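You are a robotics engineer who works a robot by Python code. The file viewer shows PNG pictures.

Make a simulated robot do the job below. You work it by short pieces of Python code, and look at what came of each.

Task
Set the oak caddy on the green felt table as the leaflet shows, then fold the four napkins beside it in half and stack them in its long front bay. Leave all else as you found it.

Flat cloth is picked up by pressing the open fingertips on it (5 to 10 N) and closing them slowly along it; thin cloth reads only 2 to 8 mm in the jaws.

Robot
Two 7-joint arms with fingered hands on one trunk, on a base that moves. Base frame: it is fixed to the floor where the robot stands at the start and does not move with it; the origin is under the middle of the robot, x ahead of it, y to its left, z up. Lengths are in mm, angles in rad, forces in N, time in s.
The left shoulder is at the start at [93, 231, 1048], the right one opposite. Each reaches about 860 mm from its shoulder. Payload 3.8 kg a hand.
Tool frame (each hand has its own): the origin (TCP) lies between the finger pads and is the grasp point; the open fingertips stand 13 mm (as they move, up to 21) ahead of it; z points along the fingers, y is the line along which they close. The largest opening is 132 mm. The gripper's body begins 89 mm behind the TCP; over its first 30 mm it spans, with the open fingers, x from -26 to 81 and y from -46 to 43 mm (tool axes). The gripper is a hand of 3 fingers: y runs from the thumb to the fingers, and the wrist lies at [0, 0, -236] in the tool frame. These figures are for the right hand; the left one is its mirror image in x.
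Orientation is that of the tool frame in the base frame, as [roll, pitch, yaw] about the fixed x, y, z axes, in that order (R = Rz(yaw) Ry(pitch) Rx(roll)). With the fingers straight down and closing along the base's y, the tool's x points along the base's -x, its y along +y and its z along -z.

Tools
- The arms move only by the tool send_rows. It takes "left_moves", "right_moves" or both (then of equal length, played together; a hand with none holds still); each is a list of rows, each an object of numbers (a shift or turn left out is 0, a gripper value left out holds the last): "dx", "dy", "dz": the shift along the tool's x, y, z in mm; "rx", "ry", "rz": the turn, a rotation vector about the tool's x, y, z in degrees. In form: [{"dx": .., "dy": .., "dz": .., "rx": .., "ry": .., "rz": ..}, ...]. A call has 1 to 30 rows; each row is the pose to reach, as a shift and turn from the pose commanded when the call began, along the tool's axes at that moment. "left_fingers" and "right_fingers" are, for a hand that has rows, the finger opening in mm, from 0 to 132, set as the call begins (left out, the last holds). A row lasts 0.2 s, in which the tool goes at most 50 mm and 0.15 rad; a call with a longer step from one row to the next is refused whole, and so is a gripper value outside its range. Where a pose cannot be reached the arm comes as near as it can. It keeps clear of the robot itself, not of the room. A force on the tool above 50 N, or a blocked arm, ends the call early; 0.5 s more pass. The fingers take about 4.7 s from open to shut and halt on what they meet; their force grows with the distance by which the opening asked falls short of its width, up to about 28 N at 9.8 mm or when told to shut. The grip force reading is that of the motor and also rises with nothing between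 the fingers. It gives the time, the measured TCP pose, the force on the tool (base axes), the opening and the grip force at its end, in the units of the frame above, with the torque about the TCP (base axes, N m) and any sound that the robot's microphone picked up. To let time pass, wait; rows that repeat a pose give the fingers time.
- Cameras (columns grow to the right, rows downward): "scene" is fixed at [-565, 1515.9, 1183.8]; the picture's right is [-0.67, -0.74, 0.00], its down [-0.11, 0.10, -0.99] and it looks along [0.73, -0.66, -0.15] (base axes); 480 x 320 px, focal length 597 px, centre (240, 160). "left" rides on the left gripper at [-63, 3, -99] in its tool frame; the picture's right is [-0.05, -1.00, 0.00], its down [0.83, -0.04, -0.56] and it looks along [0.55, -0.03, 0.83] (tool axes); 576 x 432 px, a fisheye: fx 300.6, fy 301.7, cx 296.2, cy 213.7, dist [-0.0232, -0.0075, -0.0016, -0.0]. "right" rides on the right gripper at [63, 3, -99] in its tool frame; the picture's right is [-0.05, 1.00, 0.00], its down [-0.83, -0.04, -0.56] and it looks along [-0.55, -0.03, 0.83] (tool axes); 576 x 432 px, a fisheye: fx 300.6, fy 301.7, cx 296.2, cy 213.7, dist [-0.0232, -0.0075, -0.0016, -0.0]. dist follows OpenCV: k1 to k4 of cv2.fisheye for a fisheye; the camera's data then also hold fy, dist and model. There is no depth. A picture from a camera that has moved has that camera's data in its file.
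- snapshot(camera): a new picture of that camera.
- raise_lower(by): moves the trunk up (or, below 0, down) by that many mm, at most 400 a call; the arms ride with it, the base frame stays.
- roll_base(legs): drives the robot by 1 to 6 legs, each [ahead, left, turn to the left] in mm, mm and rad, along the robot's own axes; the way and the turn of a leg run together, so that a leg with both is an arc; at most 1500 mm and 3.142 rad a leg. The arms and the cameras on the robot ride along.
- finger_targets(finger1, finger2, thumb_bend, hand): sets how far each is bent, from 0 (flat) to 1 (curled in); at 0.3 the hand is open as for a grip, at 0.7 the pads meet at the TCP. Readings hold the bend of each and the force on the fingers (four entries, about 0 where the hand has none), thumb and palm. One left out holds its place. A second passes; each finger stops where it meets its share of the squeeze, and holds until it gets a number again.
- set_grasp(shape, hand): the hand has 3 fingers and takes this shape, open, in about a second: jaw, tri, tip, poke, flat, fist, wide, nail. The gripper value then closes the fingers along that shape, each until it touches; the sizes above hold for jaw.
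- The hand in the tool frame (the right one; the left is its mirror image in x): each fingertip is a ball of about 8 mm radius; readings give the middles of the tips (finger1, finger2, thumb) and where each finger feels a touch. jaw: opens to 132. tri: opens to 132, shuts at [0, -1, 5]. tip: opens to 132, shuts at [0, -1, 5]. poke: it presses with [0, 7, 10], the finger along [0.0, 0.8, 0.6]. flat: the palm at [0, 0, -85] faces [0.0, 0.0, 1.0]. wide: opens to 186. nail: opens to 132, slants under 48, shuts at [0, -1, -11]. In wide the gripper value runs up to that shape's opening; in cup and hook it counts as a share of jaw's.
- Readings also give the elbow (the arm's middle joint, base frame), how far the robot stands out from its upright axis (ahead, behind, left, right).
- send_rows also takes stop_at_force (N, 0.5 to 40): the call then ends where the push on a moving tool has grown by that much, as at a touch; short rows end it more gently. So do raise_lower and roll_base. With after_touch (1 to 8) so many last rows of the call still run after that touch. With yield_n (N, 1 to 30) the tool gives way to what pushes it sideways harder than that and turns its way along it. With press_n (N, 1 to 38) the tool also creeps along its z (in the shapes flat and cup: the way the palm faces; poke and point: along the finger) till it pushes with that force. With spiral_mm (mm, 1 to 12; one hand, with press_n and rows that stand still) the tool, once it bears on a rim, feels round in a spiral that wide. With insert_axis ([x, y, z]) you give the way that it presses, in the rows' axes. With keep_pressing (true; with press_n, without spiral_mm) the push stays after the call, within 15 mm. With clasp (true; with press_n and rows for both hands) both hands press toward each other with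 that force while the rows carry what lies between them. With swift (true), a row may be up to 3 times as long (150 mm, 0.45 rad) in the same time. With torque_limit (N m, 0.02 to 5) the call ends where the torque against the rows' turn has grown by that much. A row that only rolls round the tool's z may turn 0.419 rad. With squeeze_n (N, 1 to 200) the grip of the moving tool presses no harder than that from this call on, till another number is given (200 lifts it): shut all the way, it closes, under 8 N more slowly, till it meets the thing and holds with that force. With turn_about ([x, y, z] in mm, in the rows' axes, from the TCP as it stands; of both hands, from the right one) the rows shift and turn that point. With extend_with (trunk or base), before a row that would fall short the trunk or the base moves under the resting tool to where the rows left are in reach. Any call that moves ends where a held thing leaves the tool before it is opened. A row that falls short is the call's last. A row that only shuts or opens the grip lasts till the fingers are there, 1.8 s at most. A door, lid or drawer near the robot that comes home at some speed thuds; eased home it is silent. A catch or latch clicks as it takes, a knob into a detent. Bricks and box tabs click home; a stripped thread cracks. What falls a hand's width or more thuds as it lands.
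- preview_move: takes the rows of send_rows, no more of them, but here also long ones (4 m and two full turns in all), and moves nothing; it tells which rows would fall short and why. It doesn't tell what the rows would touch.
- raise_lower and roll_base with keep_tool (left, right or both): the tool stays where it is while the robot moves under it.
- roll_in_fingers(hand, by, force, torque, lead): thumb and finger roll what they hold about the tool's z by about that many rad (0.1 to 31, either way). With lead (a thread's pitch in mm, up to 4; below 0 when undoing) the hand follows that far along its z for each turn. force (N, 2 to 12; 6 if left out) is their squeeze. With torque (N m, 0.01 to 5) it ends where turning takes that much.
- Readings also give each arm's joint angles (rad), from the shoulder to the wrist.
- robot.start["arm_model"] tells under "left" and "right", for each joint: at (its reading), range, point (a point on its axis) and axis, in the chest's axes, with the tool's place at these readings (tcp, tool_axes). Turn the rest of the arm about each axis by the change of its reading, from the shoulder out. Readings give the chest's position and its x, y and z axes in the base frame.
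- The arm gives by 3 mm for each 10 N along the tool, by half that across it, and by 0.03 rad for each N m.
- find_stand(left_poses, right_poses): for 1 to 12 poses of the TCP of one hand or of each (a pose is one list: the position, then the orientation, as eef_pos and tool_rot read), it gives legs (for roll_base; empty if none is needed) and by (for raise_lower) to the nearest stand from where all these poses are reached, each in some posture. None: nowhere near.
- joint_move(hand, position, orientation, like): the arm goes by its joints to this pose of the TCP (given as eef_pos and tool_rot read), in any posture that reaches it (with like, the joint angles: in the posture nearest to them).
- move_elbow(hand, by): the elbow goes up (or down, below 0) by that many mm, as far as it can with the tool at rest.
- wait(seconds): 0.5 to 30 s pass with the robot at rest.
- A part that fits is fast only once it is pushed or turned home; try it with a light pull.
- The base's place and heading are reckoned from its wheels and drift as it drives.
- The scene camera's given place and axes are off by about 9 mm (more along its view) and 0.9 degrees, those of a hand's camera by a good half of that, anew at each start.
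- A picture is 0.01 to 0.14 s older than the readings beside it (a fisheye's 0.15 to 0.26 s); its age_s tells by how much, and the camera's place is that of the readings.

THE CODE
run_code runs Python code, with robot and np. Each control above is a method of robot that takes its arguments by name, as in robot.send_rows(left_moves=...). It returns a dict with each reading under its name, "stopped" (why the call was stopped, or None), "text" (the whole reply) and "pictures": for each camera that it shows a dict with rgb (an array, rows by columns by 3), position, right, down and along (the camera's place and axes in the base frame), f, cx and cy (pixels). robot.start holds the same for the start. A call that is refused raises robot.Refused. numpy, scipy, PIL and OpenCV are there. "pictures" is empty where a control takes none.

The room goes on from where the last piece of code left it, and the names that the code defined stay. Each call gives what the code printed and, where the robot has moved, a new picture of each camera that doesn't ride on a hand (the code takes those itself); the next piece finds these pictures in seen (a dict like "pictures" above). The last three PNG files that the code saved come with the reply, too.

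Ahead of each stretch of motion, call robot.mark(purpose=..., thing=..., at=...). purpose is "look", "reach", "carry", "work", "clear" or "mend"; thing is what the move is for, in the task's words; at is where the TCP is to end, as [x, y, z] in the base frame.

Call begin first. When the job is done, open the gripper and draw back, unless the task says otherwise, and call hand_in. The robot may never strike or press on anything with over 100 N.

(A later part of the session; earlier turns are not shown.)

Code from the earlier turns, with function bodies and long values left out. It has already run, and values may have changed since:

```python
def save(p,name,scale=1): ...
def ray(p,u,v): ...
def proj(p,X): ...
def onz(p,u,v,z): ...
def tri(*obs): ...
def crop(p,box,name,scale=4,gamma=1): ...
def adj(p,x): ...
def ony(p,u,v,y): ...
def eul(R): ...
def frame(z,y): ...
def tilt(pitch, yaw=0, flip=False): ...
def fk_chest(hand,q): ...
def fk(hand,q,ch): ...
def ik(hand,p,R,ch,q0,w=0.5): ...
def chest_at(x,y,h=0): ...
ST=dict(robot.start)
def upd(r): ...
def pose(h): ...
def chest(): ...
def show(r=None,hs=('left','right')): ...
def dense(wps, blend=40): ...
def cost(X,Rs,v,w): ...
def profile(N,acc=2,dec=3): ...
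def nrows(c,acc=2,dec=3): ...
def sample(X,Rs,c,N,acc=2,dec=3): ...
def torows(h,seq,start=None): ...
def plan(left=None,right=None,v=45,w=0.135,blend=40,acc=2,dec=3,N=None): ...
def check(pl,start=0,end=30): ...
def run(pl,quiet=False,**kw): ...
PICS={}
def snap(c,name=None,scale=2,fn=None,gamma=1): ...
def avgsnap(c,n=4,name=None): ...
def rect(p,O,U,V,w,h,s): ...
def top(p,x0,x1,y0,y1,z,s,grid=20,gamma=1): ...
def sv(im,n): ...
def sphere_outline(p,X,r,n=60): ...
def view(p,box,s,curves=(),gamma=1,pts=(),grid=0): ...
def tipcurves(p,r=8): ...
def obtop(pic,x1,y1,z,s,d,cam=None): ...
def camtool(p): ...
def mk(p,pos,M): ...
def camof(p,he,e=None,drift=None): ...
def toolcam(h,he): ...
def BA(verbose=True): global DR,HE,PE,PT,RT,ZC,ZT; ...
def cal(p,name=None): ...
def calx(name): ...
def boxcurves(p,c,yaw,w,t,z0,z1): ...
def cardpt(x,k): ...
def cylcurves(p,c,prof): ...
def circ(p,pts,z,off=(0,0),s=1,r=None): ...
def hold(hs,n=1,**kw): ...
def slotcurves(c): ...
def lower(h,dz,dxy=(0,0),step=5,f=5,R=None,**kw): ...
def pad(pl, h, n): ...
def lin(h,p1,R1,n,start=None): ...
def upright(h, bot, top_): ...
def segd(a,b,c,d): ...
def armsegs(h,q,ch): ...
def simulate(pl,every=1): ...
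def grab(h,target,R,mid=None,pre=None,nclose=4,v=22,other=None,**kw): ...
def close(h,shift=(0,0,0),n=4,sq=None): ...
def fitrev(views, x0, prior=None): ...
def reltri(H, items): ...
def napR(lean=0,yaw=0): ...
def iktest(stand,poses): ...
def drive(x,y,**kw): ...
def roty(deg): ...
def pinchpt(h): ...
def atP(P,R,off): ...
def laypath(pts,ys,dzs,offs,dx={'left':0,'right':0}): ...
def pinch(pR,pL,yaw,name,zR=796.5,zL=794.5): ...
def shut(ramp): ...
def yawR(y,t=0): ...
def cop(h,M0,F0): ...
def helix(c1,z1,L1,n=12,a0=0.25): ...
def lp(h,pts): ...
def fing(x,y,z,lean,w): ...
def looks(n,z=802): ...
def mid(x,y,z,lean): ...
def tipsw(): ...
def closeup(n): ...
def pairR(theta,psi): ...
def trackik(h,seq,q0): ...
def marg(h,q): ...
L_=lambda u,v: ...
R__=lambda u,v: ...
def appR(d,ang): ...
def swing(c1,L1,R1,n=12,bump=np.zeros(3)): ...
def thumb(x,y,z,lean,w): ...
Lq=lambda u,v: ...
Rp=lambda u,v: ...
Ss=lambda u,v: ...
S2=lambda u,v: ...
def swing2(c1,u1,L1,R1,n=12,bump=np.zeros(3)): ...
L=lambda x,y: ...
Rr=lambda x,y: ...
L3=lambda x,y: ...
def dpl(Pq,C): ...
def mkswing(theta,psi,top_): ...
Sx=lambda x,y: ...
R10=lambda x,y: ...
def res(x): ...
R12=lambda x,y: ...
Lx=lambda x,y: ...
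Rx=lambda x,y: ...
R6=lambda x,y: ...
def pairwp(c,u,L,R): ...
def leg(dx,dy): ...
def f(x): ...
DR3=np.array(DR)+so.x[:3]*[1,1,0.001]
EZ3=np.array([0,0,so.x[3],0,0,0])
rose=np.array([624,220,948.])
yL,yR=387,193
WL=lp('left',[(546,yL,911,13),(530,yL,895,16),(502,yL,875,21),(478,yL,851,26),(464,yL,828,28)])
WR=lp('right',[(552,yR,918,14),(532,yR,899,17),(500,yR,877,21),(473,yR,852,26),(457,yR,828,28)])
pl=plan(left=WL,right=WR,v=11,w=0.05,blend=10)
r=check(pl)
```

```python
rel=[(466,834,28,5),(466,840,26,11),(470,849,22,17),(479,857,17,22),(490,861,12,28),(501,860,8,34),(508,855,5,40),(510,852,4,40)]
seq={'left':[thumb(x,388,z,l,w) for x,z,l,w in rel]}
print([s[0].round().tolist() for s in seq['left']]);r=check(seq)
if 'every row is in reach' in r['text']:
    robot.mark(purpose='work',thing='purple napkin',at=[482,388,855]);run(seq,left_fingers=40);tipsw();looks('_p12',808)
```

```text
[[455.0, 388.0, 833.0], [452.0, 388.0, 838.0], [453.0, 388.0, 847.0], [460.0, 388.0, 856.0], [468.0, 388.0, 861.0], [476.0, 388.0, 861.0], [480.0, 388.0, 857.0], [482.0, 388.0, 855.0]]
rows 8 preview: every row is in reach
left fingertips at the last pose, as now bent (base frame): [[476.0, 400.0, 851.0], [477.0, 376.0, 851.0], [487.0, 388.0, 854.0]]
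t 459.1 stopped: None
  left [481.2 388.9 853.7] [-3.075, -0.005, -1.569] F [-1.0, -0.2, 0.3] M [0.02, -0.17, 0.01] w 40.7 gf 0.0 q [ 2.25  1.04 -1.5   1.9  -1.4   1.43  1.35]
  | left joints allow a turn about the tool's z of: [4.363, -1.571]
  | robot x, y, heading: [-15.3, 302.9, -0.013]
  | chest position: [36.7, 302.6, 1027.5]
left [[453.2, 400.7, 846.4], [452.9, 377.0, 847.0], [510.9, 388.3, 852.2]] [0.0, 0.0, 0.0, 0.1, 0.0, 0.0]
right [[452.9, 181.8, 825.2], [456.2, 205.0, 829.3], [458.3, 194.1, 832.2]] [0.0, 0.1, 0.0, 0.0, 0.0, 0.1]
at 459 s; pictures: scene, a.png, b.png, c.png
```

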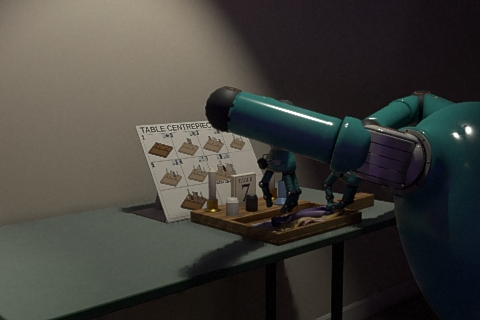

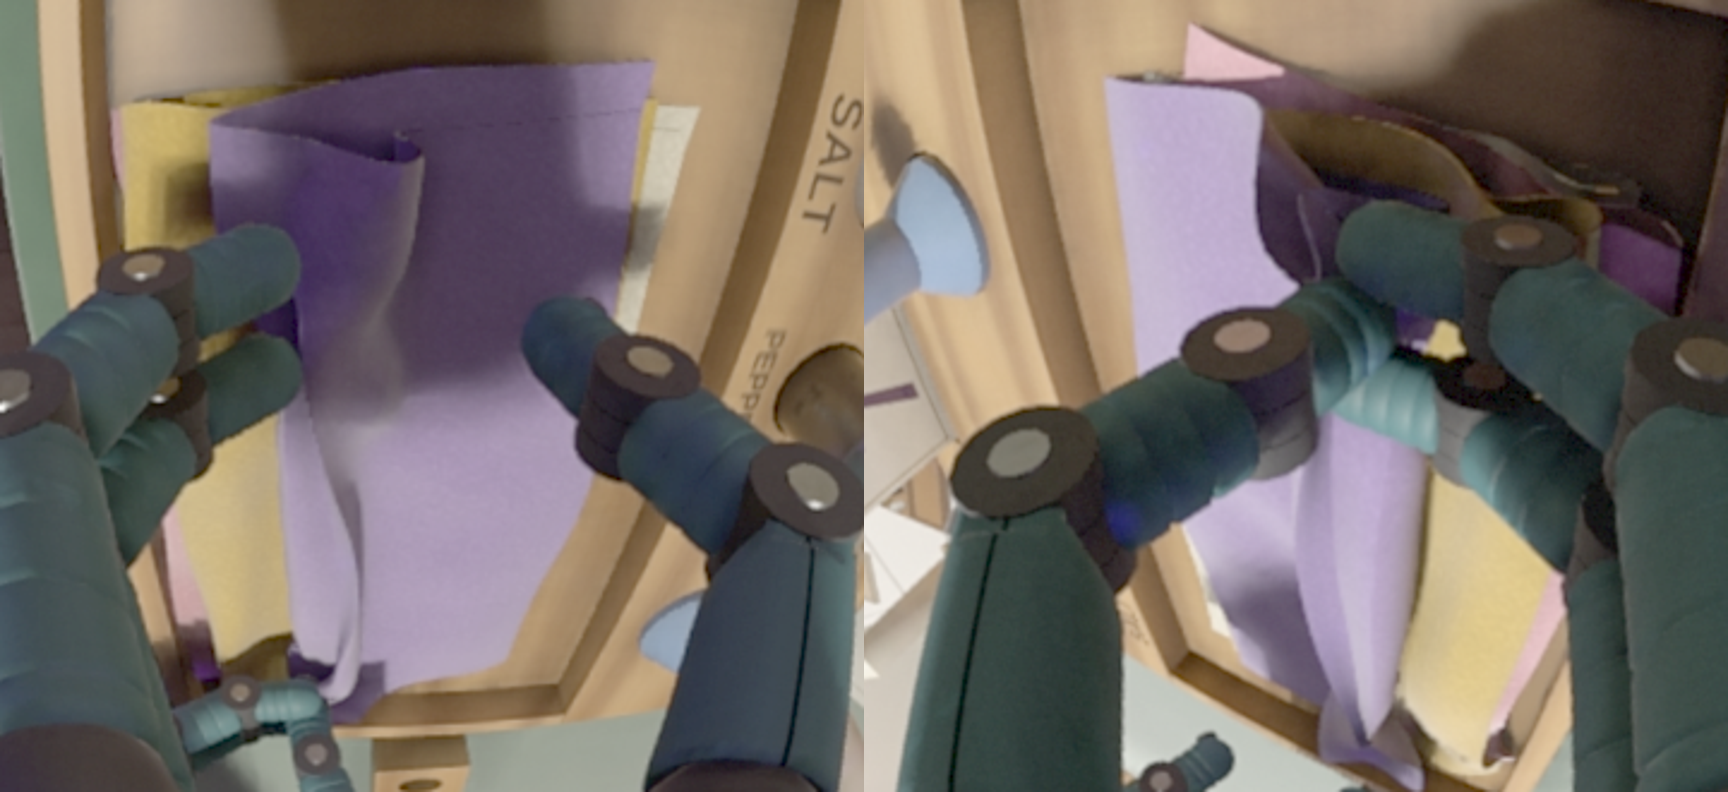

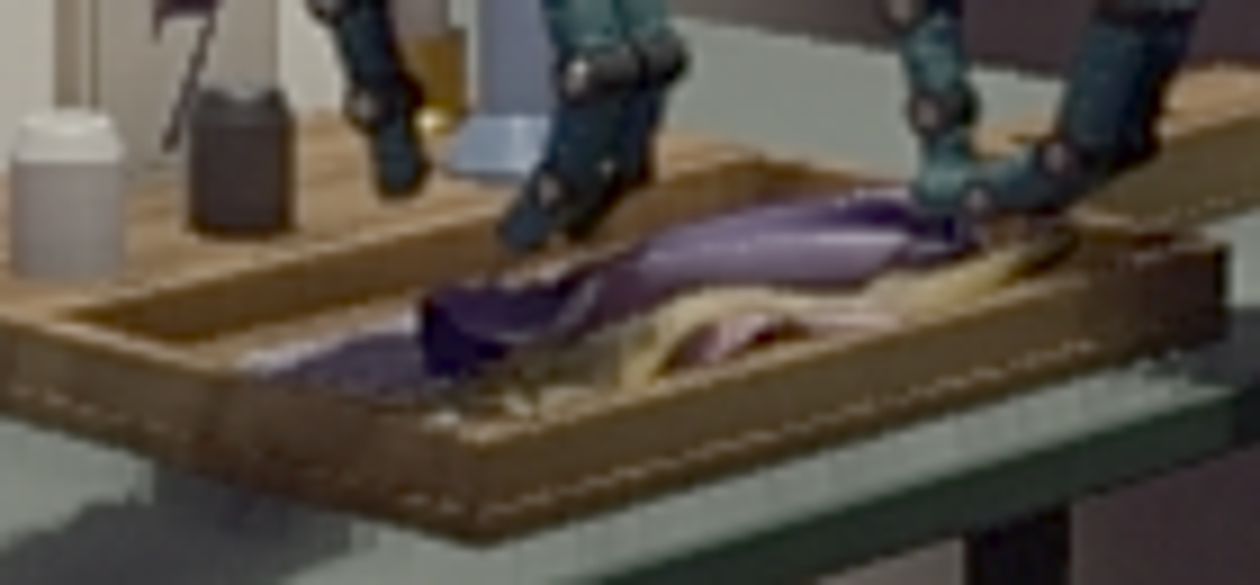

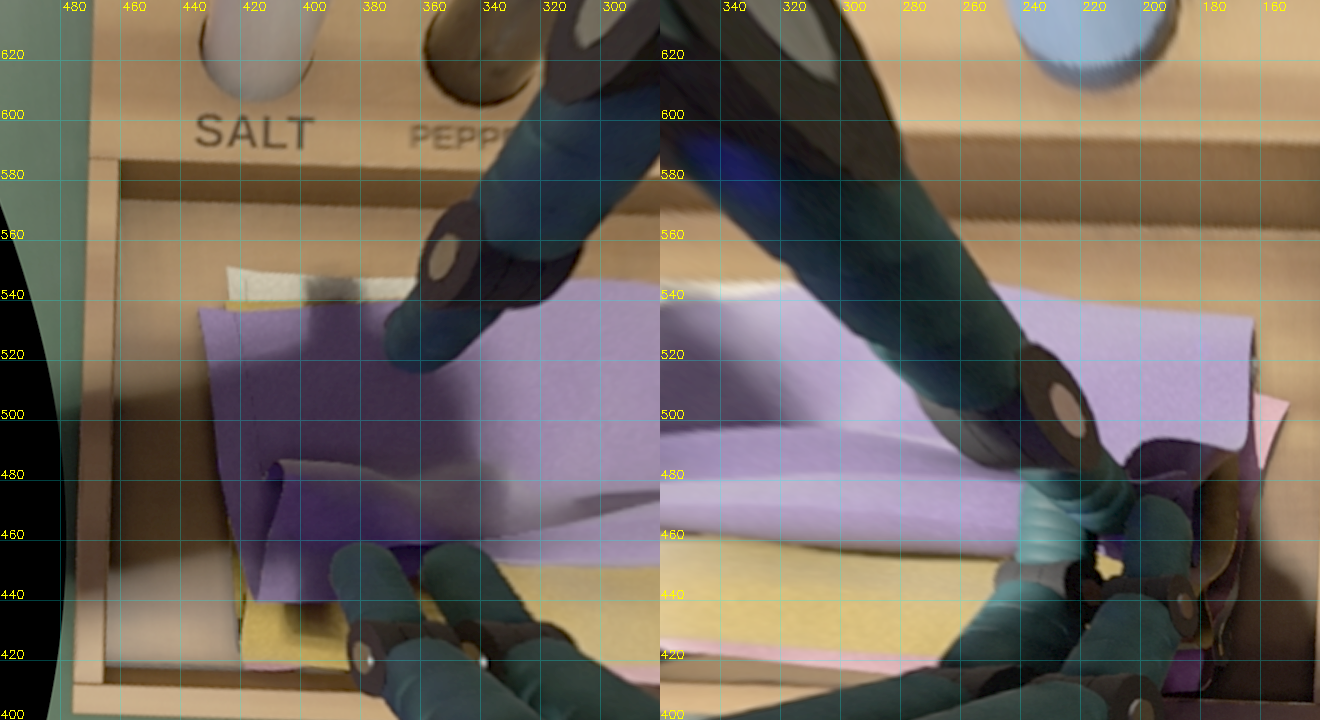

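```python
WR=lp('right',[(443,194,829,27)]);pl=plan(right=WR,v=6,w=0.05)
robot.mark(purpose='carry',thing='purple napkin',at=[441,194,833]);run(pl,quiet=True)
rel=[(443,833,26,2),(442,834,23,7),(440,837,18,13),(437,840,12,18),(434,843,7,24),(431,847,3,28),(430,854,0,28),(431,866,0,28)]
seq={'right':[thumb(x,194,z,l,w) for x,z,l,w in rel]}
robot.mark(purpose='clear',thing='purple napkin',at=[409,194,870]);run(seq,right_fingers=28);tipsw();looks('_p13',808)
```

```text
t 462.5 stopped: None
  right [407.8 194.3 870.8] [-3.138, -0.003, -1.573] F [0.0, 0.3, 0.0] M [-0.03, 0.01, 0.01] w 27.7 gf 0.1 q [ 2.22  1.12 -1.38  2.11  1.82 -1.51 -1.68]
  | right joints allow a turn about the tool's z of: [4.887, -1.222]
  | robot x, y, heading: [-15.3, 302.9, -0.013]
  | chest position: [36.4, 302.6, 1028.4]
left [[453.3, 400.6, 847.3], [453.0, 376.9, 847.9], [511.0, 388.2, 853.2]] [0.1, 0.0, 0.1, 0.0, 0.0, 0.0]
right [[386.6, 181.6, 866.4], [385.0, 206.2, 865.4], [432.6, 194.4, 865.8]] [0.0, 0.0, 0.0, 0.0, 0.0, 0.0]
at 462 s; pictures: scene, a.png, b.png, c.png
```

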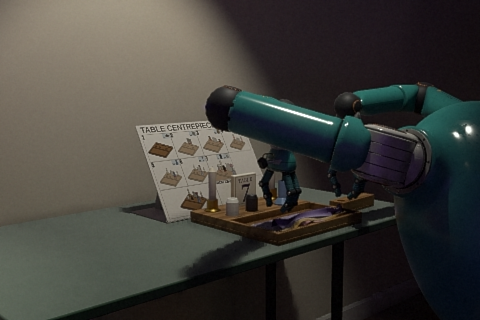

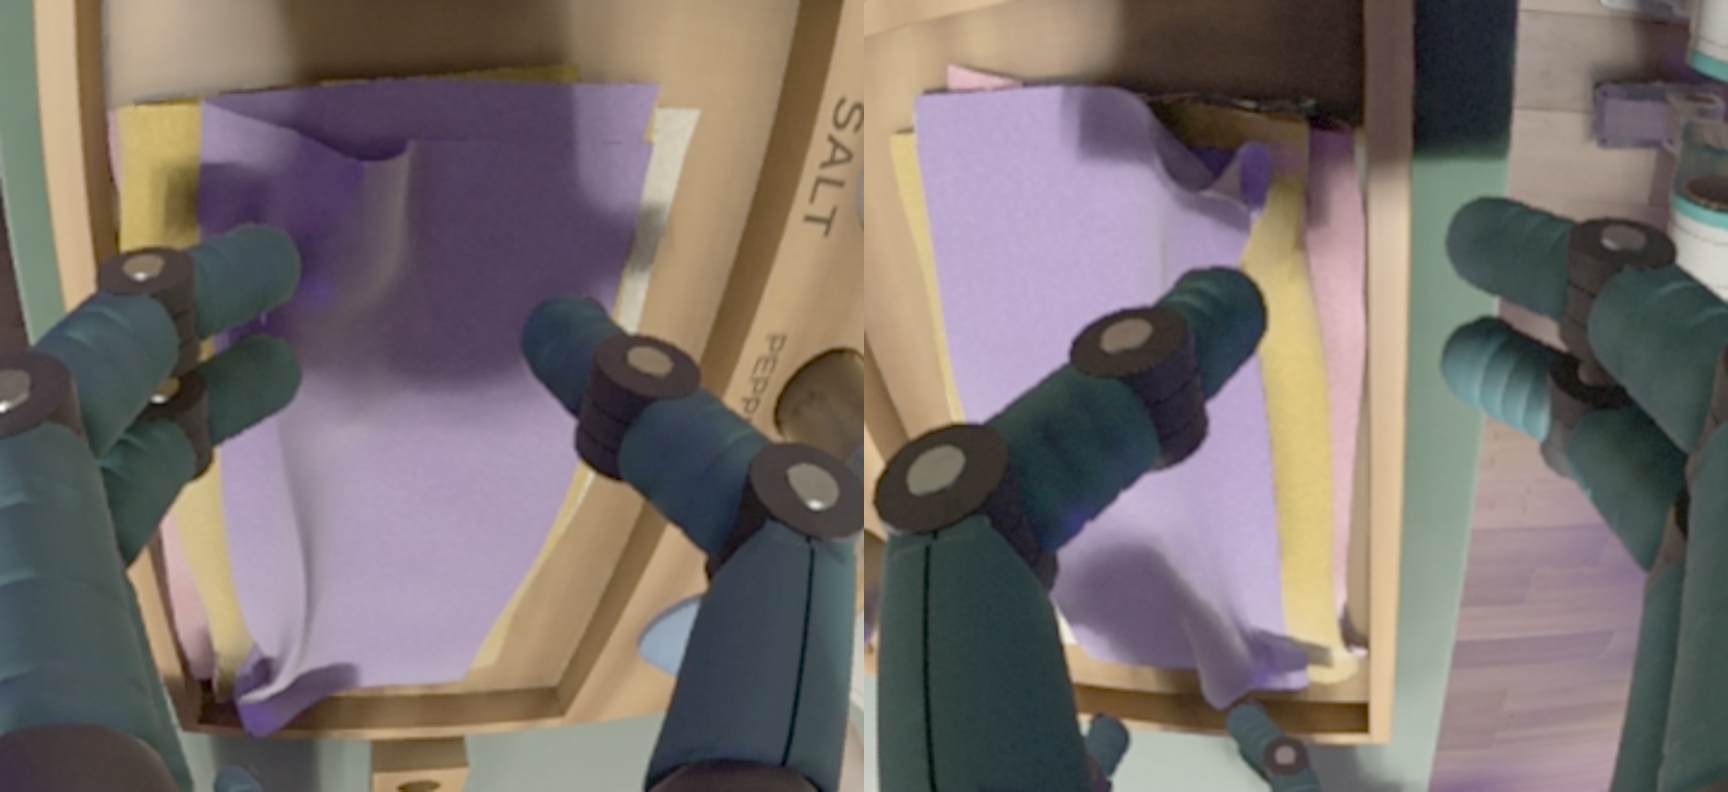

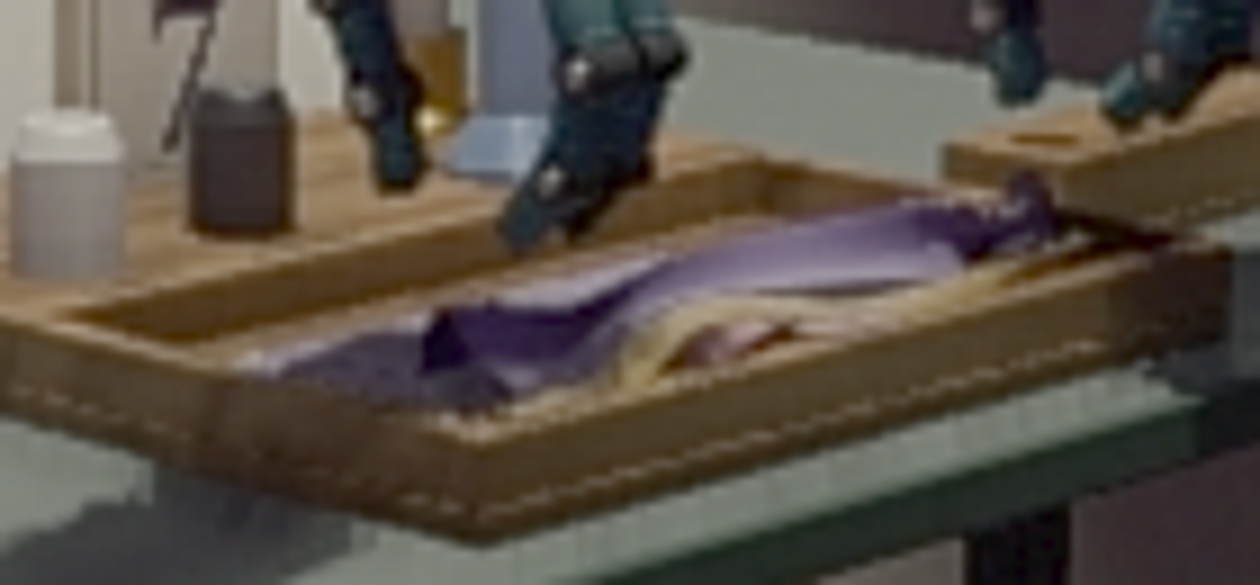

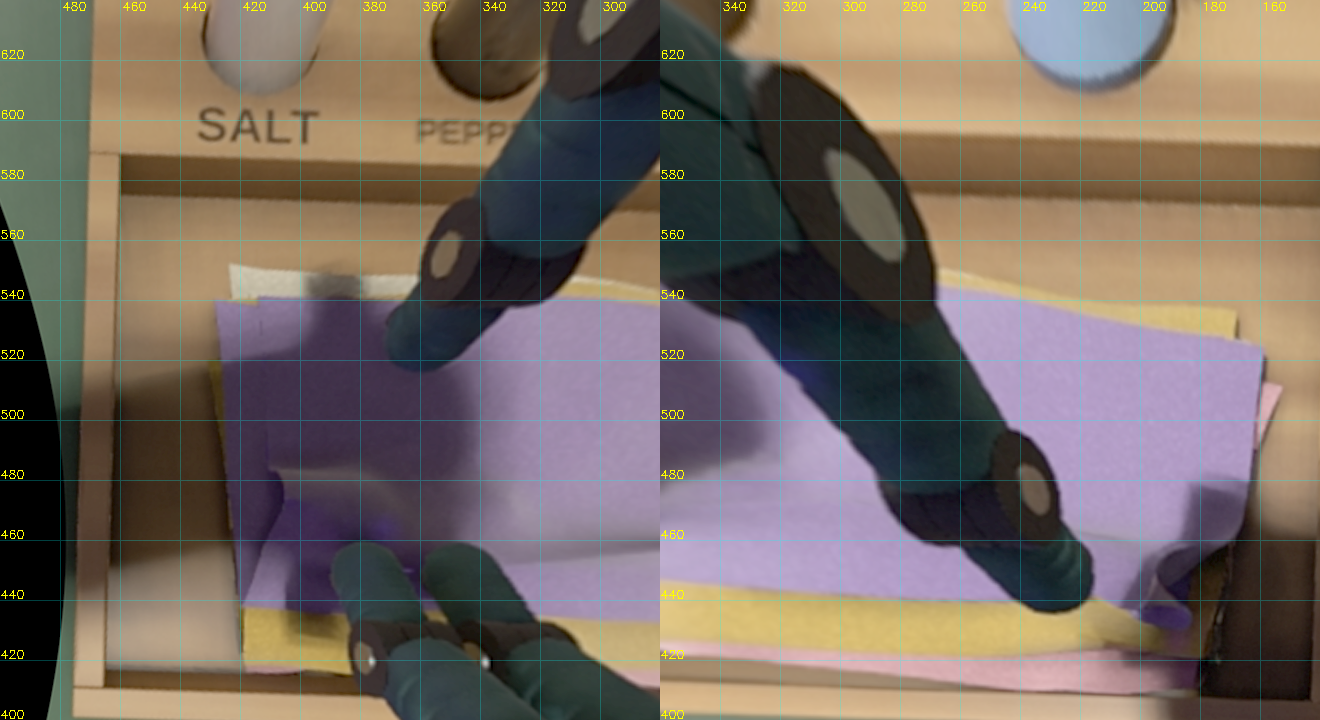

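```python
S13=camof(PICS['s_p13'],HE['scene'],EZ3,DR3);Q13=cal('l_p13');P13=cal('r_p13')
Sx=lambda x,y:(225+x/9,185+y/9);Lx=lambda x,y:(130+x/2.4,70+y/2.4);Rx=lambda x,y:(90+(x-864)/2.4,70+y/2.4)
def onx(p,u,v,x): o,d=ray(p,u,v);return o+d*(x-o[0])/d[0]
for a in[(440,310),(600,290),(690,250),(800,225),(900,200),(1030,172)]: print(a,[onx(S13,*Sx(*a),x).round().tolist() for x in(440,452,470)])
print('tuck',tri((Q13,*Lx(375,160)),(P13,*Rx(1220,708))),tri((Q13,*Lx(375,160)),(S13,*Sx(440,310))))
print('foldL',tri((Q13,*Lx(202,98)),(P13,*Rx(1308,688))))
print('curlR',tri((Q13,*Lx(258,738)),(P13,*Rx(1255,145))),tri((P13,*Rx(1255,145)),(S13,*Sx(1030,172))))
print('cornerL',tri((Q13,*Lx(655,143)),(P13,*Rx(1080,645))),'cornerR',tri((Q13,*Lx(465,680)),(P13,*Rx(916,97))))
sv(view(PICS['r_p13'],(180,85,300,205),9,gamma=0.55),'a.png');sv(view(PICS['l_p13'],(190,300,330,400),9,gamma=0.55),'b.png');sv(view(PICS['s_p13'],(260,198,355,238),15,gamma=0.5),'c.png')
```

```text
(440, 310) [[440.0, 453.0, 838.0], [452.0, 439.0, 833.0], [470.0, 419.0, 827.0]]
(600, 290) [[440.0, 385.0, 832.0], [452.0, 370.0, 827.0], [470.0, 349.0, 821.0]]
(690, 250) [[440.0, 345.0, 837.0], [452.0, 330.0, 832.0], [470.0, 308.0, 826.0]]
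(800, 225) [[440.0, 293.0, 836.0], [452.0, 278.0, 831.0], [470.0, 255.0, 825.0]]
(900, 200) [[440.0, 245.0, 836.0], [452.0, 229.0, 831.0], [470.0, 205.0, 825.0]]
(1030, 172) [[440.0, 178.0, 834.0], [452.0, 162.0, 829.0], [470.0, 136.0, 823.0]]
tuck (array([477.08, 412.27, 828.23]), [2.0, 2.0]) (array([475.7 , 411.95, 824.64]), [0.6, 0.6])
foldL (array([440.85, 420.88, 812.19]), [2.0, 2.0])
curlR (array([431.92, 176.39, 829.89]), [2.2, 2.2]) (array([433.63, 178.79, 833.04]), [5.2, 5.2])
cornerL (array([548.78, 410.96, 800.58]), [3.2, 3.2]) cornerR (array([529.  , 161.16, 796.3 ]), [2.9, 2.9])
at 462 s; pictures: a.png, b.png, c.png
```

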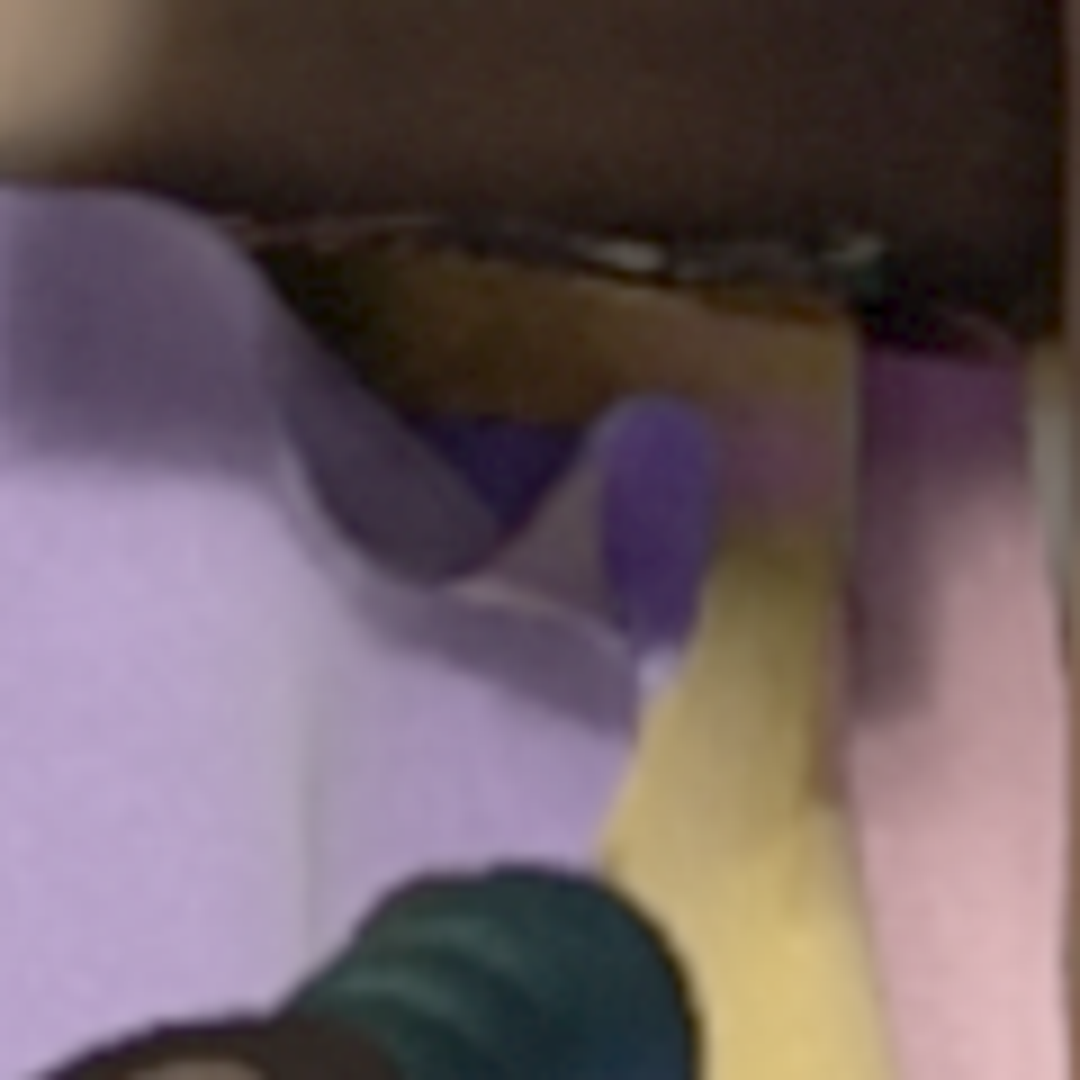

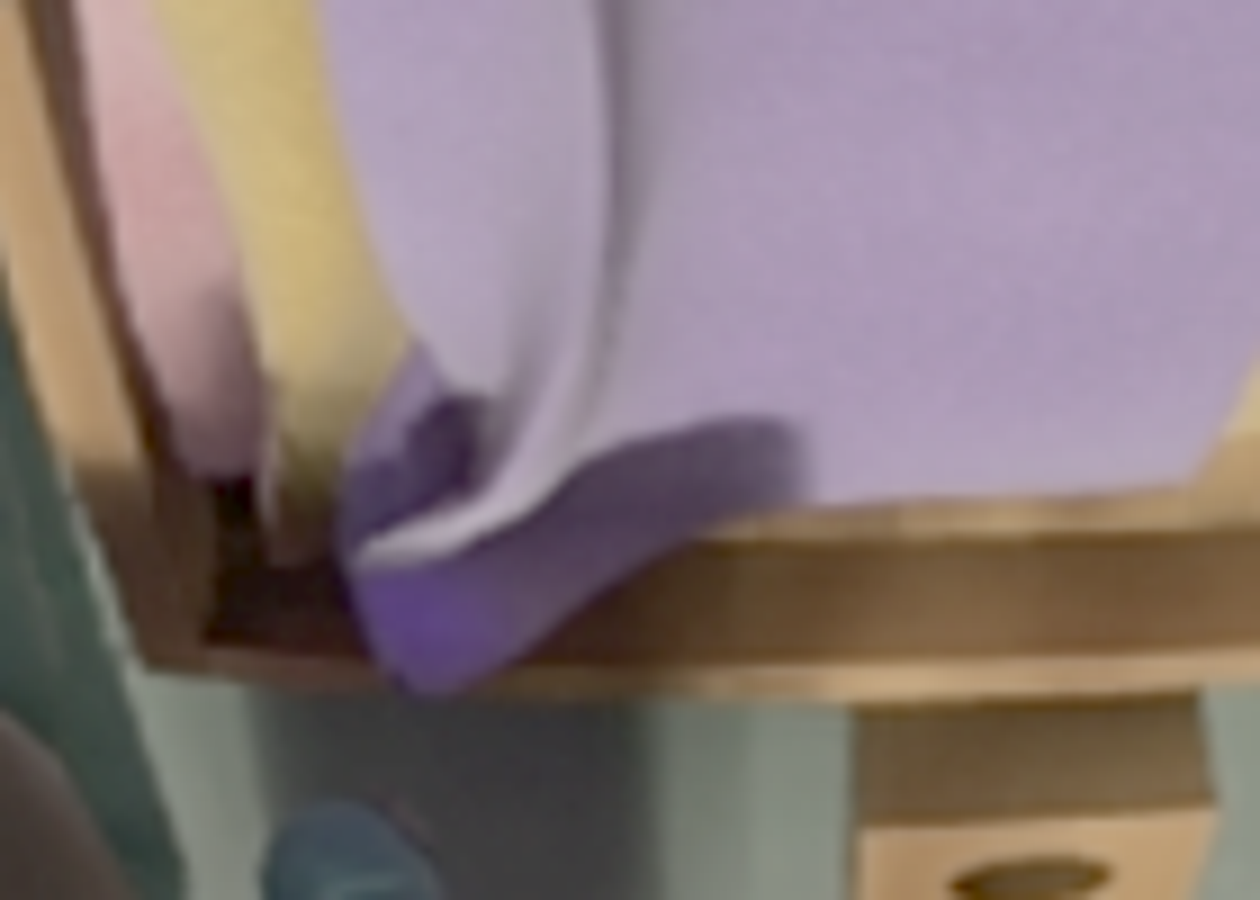

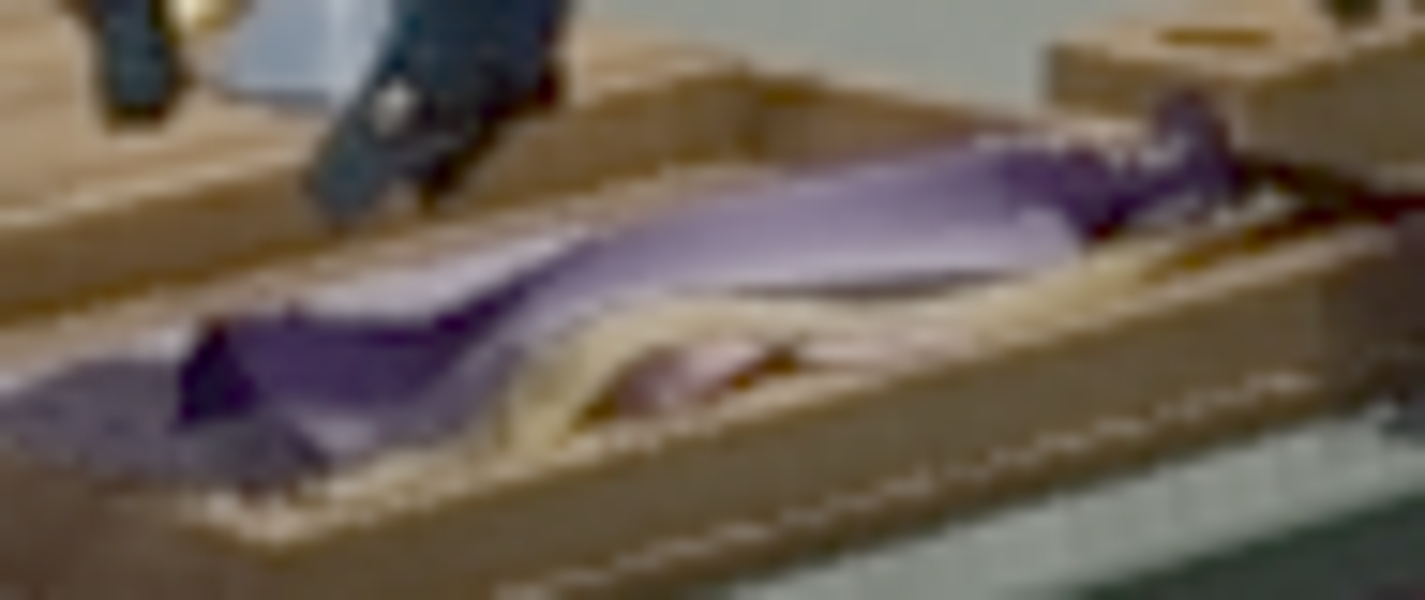

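```python
arc=[(470,858),(467,842),(459,835),(451,829),(446,823),(443,817)]
WL=[thumb(x+2,336,z-2,-10,40) for x,z in arc];WR=[thumb(x-2,224,z,-10,28) for x,z in arc]
WR=[thumb(455,210,872,-5,28)]+WR
pl1=plan(left=WL[:2],right=WR[:3],v=16,w=0.08,blend=10,dec=1)
simulate(pl1,2)
pl=plan(left=WL,right=WR,v=10,w=0.06,blend=6);simulate(pl,4);r=check(pl)
```

```text
0 gap 197  l [479. 385. 855.] e0 elb[ 370.  668. 1120.] q[ 2.3  1.  -1.5  1.9 -1.4  1.4  1.3] r [411. 196. 872.] e0 elb[ 348.  -95. 1118.] q[ 2.2  1.1 -1.4  2.1  1.8 -1.5 -1.7]
2 gap 163  l [466. 366. 859.] e0 elb[ 378.  649. 1118.] q[ 2.3  1.  -1.5  1.8 -1.3  1.5  1.3] r [428. 207. 877.] e0 elb[ 358.  -79. 1115.] q[ 2.2  1.1 -1.4  2.   1.9 -1.6 -1.8]
4 gap 122  l [450. 343. 864.] e0 elb[ 387.  626. 1115.] q[ 2.3  0.9 -1.5  1.7 -1.2  1.5  1.3] r [444. 221. 868.] e0 elb[ 372.  -56. 1103.] q[ 2.2  1.  -1.4  1.8  1.9 -1.6 -1.9]
6 gap 112  l [442. 336. 849.] e0 elb[ 391.  620. 1107.] q[ 2.2  0.9 -1.5  1.7 -1.2  1.5  1.3] r [444. 224. 850.] e0 elb[ 375.  -54. 1094.] q[ 2.2  1.  -1.4  1.8  1.9 -1.6 -1.9]
0 gap 199  l [479. 386. 855.] e0 elb[ 369.  669. 1120.] q[ 2.3  1.  -1.5  1.9 -1.4  1.4  1.3] r [410. 196. 872.] e0 elb[ 347.  -96. 1118.] q[ 2.2  1.1 -1.4  2.1  1.8 -1.5 -1.7]
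4 gap 145  l [459. 357. 861.] e0 elb[ 382.  640. 1118.] q[ 2.3  0.9 -1.5  1.8 -1.3  1.5  1.3] r [437. 213. 875.] e0 elb[ 364.  -69. 1111.] q[ 2.2  1.  -1.4  1.9  1.9 -1.6 -1.8]
8 gap 112  l [441. 336. 849.] e0 elb[ 391.  620. 1107.] q[ 2.2  0.9 -1.5  1.7 -1.2  1.5  1.3] r [441. 224. 848.] e0 elb[ 374.  -55. 1093.] q[ 2.2  1.  -1.4  1.8  1.9 -1.6 -1.8]
12 gap 112  l [419. 336. 826.] e0 elb[ 392.  625. 1098.] q[ 2.2  0.9 -1.5  1.8 -1.2  1.4  1.4] r [421. 224. 827.] e0 elb[ 373.  -61. 1085.] q[ 2.1  1.  -1.4  1.9  1.9 -1.5 -1.8]
13 gap 112  l [418. 336. 824.] e0 elb[ 392.  625. 1097.] q[ 2.2  0.9 -1.5  1.8 -1.2  1.4  1.4] r [420. 224. 825.] e0 elb[ 373.  -61. 1084.] q[ 2.1  1.  -1.4  1.9  1.9 -1.5 -1.8]
rows 14 preview: every row is in reach
left fingertips at the last pose, as now bent (base frame): [[390.0, 348.0, 824.0], [390.0, 324.0, 824.0], [446.0, 336.0, 815.0]]
right fingertips at the last pose, as now bent (base frame): [[398.0, 212.0, 824.0], [398.0, 236.0, 824.0], [444.0, 224.0, 816.0]]
at 462 s; pictures: scene
```

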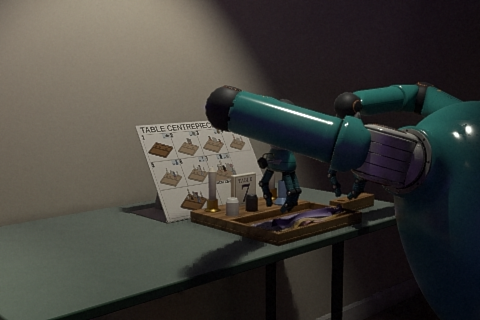

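```python
WL=[thumb(x+2,340,z-2,-13,40) for x,z in arc];WR=[thumb(455,208,872,-6,34)]+[thumb(x-2,220,z,-13,40) for x,z in arc]
pl=plan(left=WL,right=WR,v=9,w=0.06,blend=6);r=check(pl)
if 'every row is in reach' in r['text']:
    robot.mark(purpose='work',thing='purple napkin',at=[416,280,826]);run(pl,right_fingers=40);tipsw();looks('_p14',808)
```

```text
rows 15 preview: every row is in reach
left fingertips at the last pose, as now bent (base frame): [[391.0, 352.0, 827.0], [391.0, 328.0, 826.0], [446.0, 340.0, 815.0]]
right fingertips at the last pose, as now bent (base frame): [[393.0, 208.0, 827.0], [393.0, 232.0, 827.0], [438.0, 220.0, 817.0]]
t 465.7 stopped: None
  left [419.6 340.4 824.7] [2.917, 0.005, -1.567] F [-0.6, -0.2, 0.8] M [0.02, -0.12, 0.0] w 40.7 gf 0.1 q [ 2.19  0.87 -1.5   1.8  -1.19  1.47  1.37]
  right [415.1 220.  827.4] [2.91, -0.002, -1.564] F [-0.2, 0.2, 0.3] M [-0.01, -0.06, 0.01] w 39.2 gf 0.0 q [ 2.12  0.97 -1.42  1.86  1.93 -1.53 -1.82]
  | left joints allow a turn about the tool's z of: [4.363, -2.269]
  | right joints allow a turn about the tool's z of: [5.411, -1.222]
  | robot x, y, heading: [-15.3, 302.9, -0.013]
  | chest position: [36.0, 302.7, 1030.0]
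left [[390.7, 352.2, 825.8], [390.6, 328.5, 826.3], [447.6, 340.0, 814.7]] [0.0, 0.1, 0.0, 0.0, 0.0, 0.1]
right [[386.6, 208.4, 829.7], [386.4, 231.7, 829.6], [442.9, 220.1, 817.1]] [0.0, 0.1, 0.1, 0.0, 0.0, 0.0]
at 466 s; pictures: scene, a.png, b.png, c.png
```

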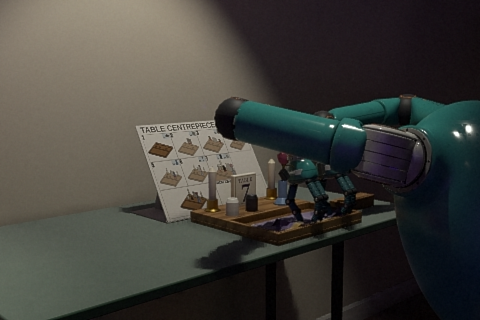

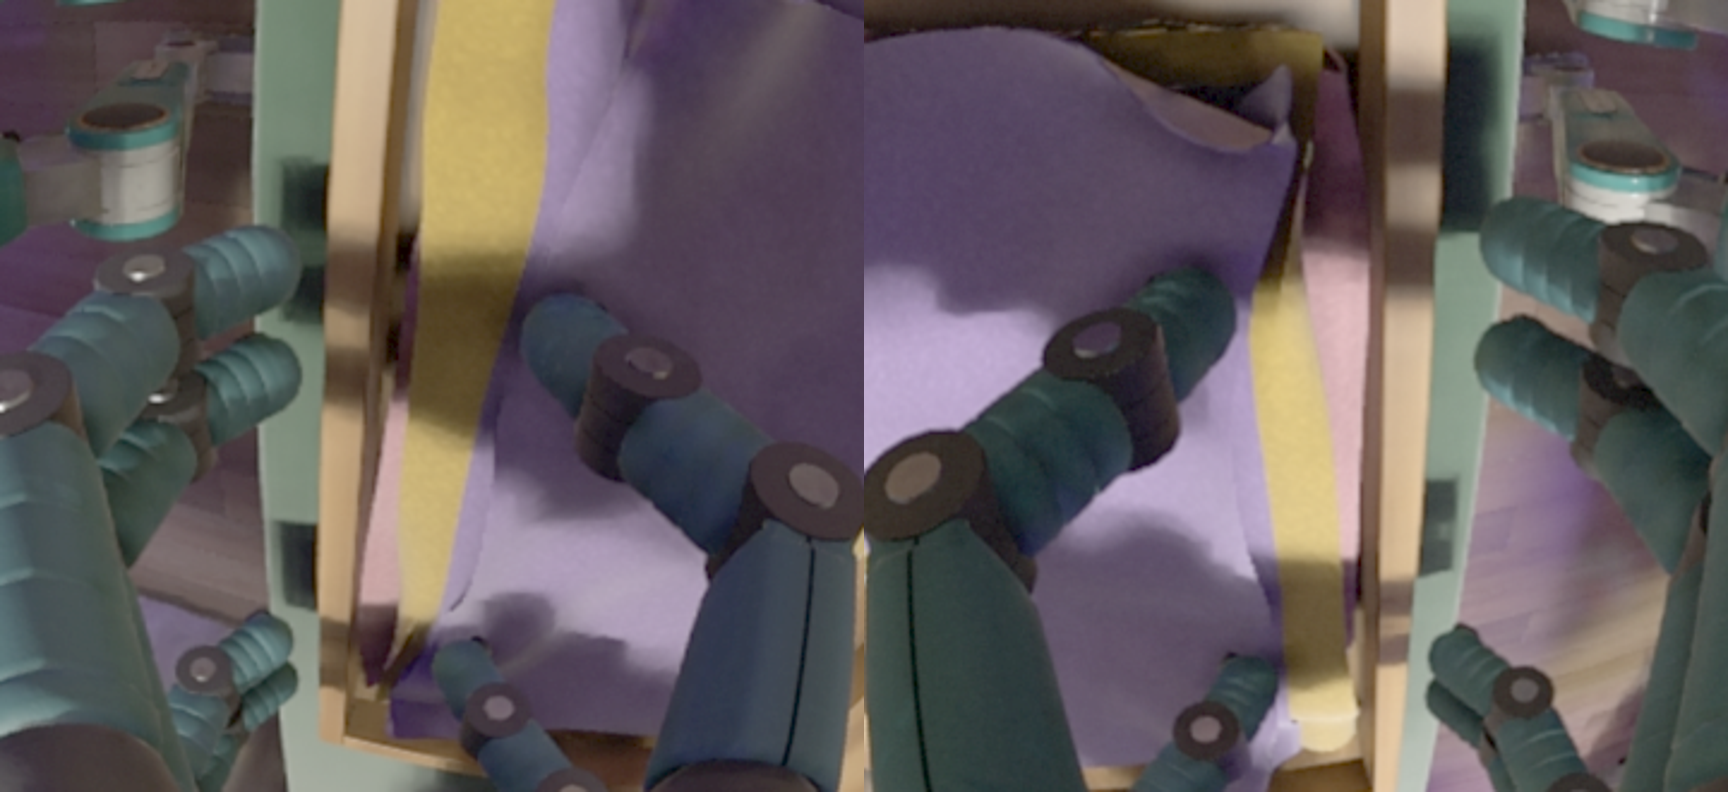

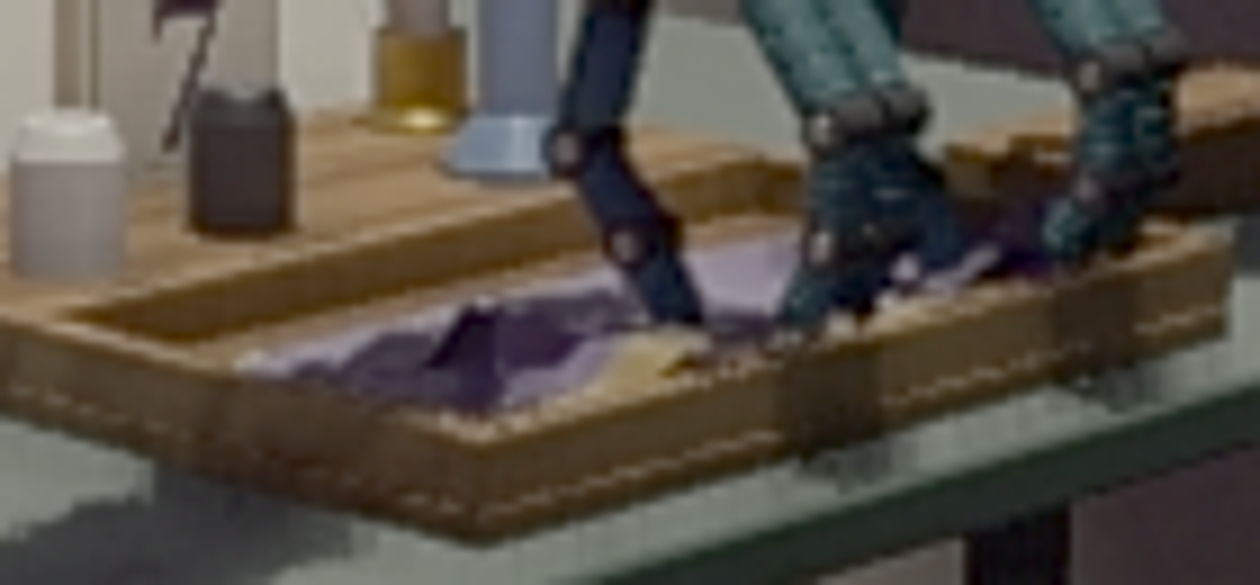

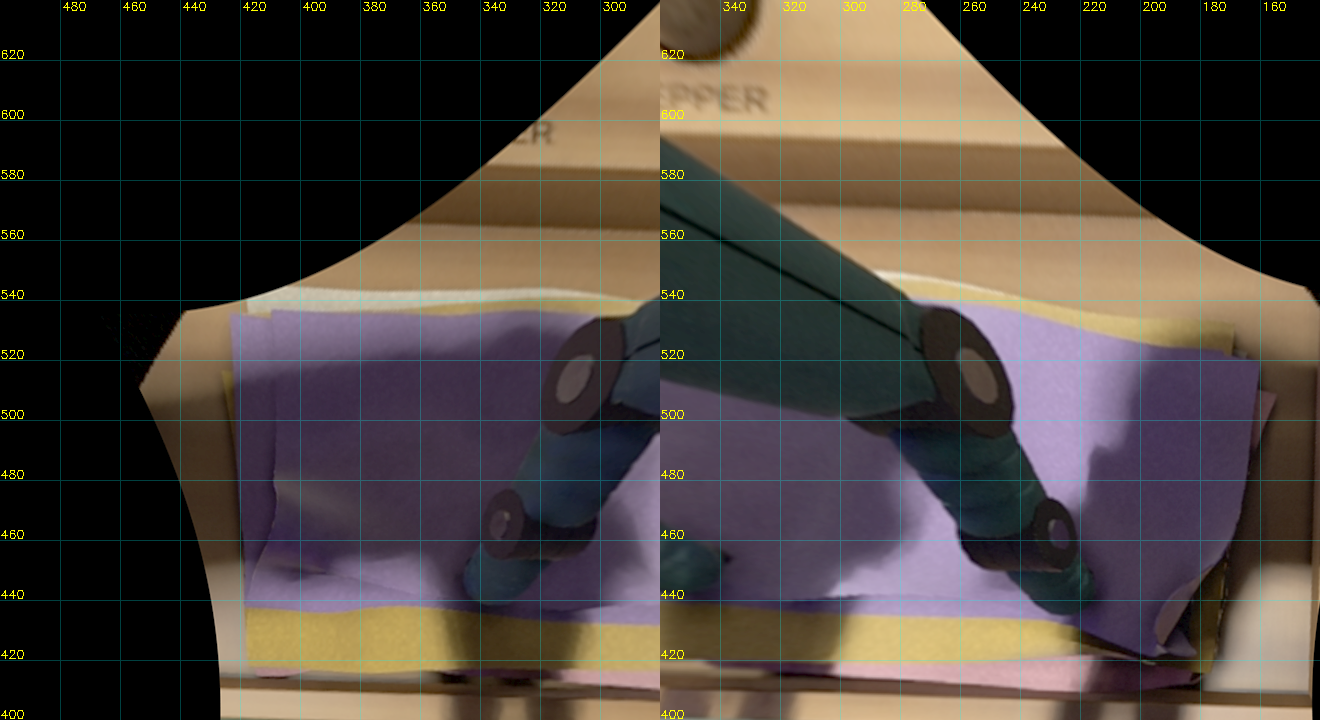

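```python
robot.mark(purpose='clear',thing='purple napkin',at=[450,291,905])
pL_,RL_=pose('left');pR_,RR_=pose('right')
pl=plan(left=[(pL_+[3,0,25],RL_),([450,385,905],napR(0))],right=[(pR_+[3,0,25],RR_),([450,197,905],napR(0))],v=18,blend=15)
run(pl)
q=avgsnap('left',8,'l_p15');p=avgsnap('right',8,'r_p15');s=avgsnap('scene',10,'s_p15')
sv(np.hstack([view(q,(160,40,460,380),2.9,gamma=0.6),view(p,(120,40,420,380),2.9,gamma=0.6)]),'a.png');sv(view(s,(245,195,365,250),11,gamma=0.5),'b.png')
sv(np.hstack([top(cal(q),390,600,270,490,805,3.6,grid=20,gamma=0.7),top(cal(p),390,600,130,350,805,3.6,grid=20,gamma=0.7)]),'c.png')
```

```text
t 468.0 stopped: None
  left [450.  384.4 905.6] [3.138, -0.002, -1.574] F [-0.6, 0.1, 0.5] M [-0.02, -0.1, 0.01] w 38.7 gf 0.0 q [ 2.34  1.06 -1.45  1.91 -1.23  1.53  1.36]
  right [450.6 197.  905.5] [3.14, 0.004, -1.571] F [0.1, 0.3, -0.2] M [-0.04, 0.01, 0.0] w 39.2 gf 0.1 q [ 2.26  1.09 -1.36  1.92  1.87 -1.58 -1.82]
  | left joints allow a turn about the tool's z of: [4.363, -1.745]
  | right joints allow a turn about the tool's z of: [5.061, -1.222]
  | robot x, y, heading: [-15.3, 302.9, -0.013]
  | chest position: [36.5, 302.9, 1028.8]
at 468 s; pictures: scene, a.png, b.png, c.png
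```

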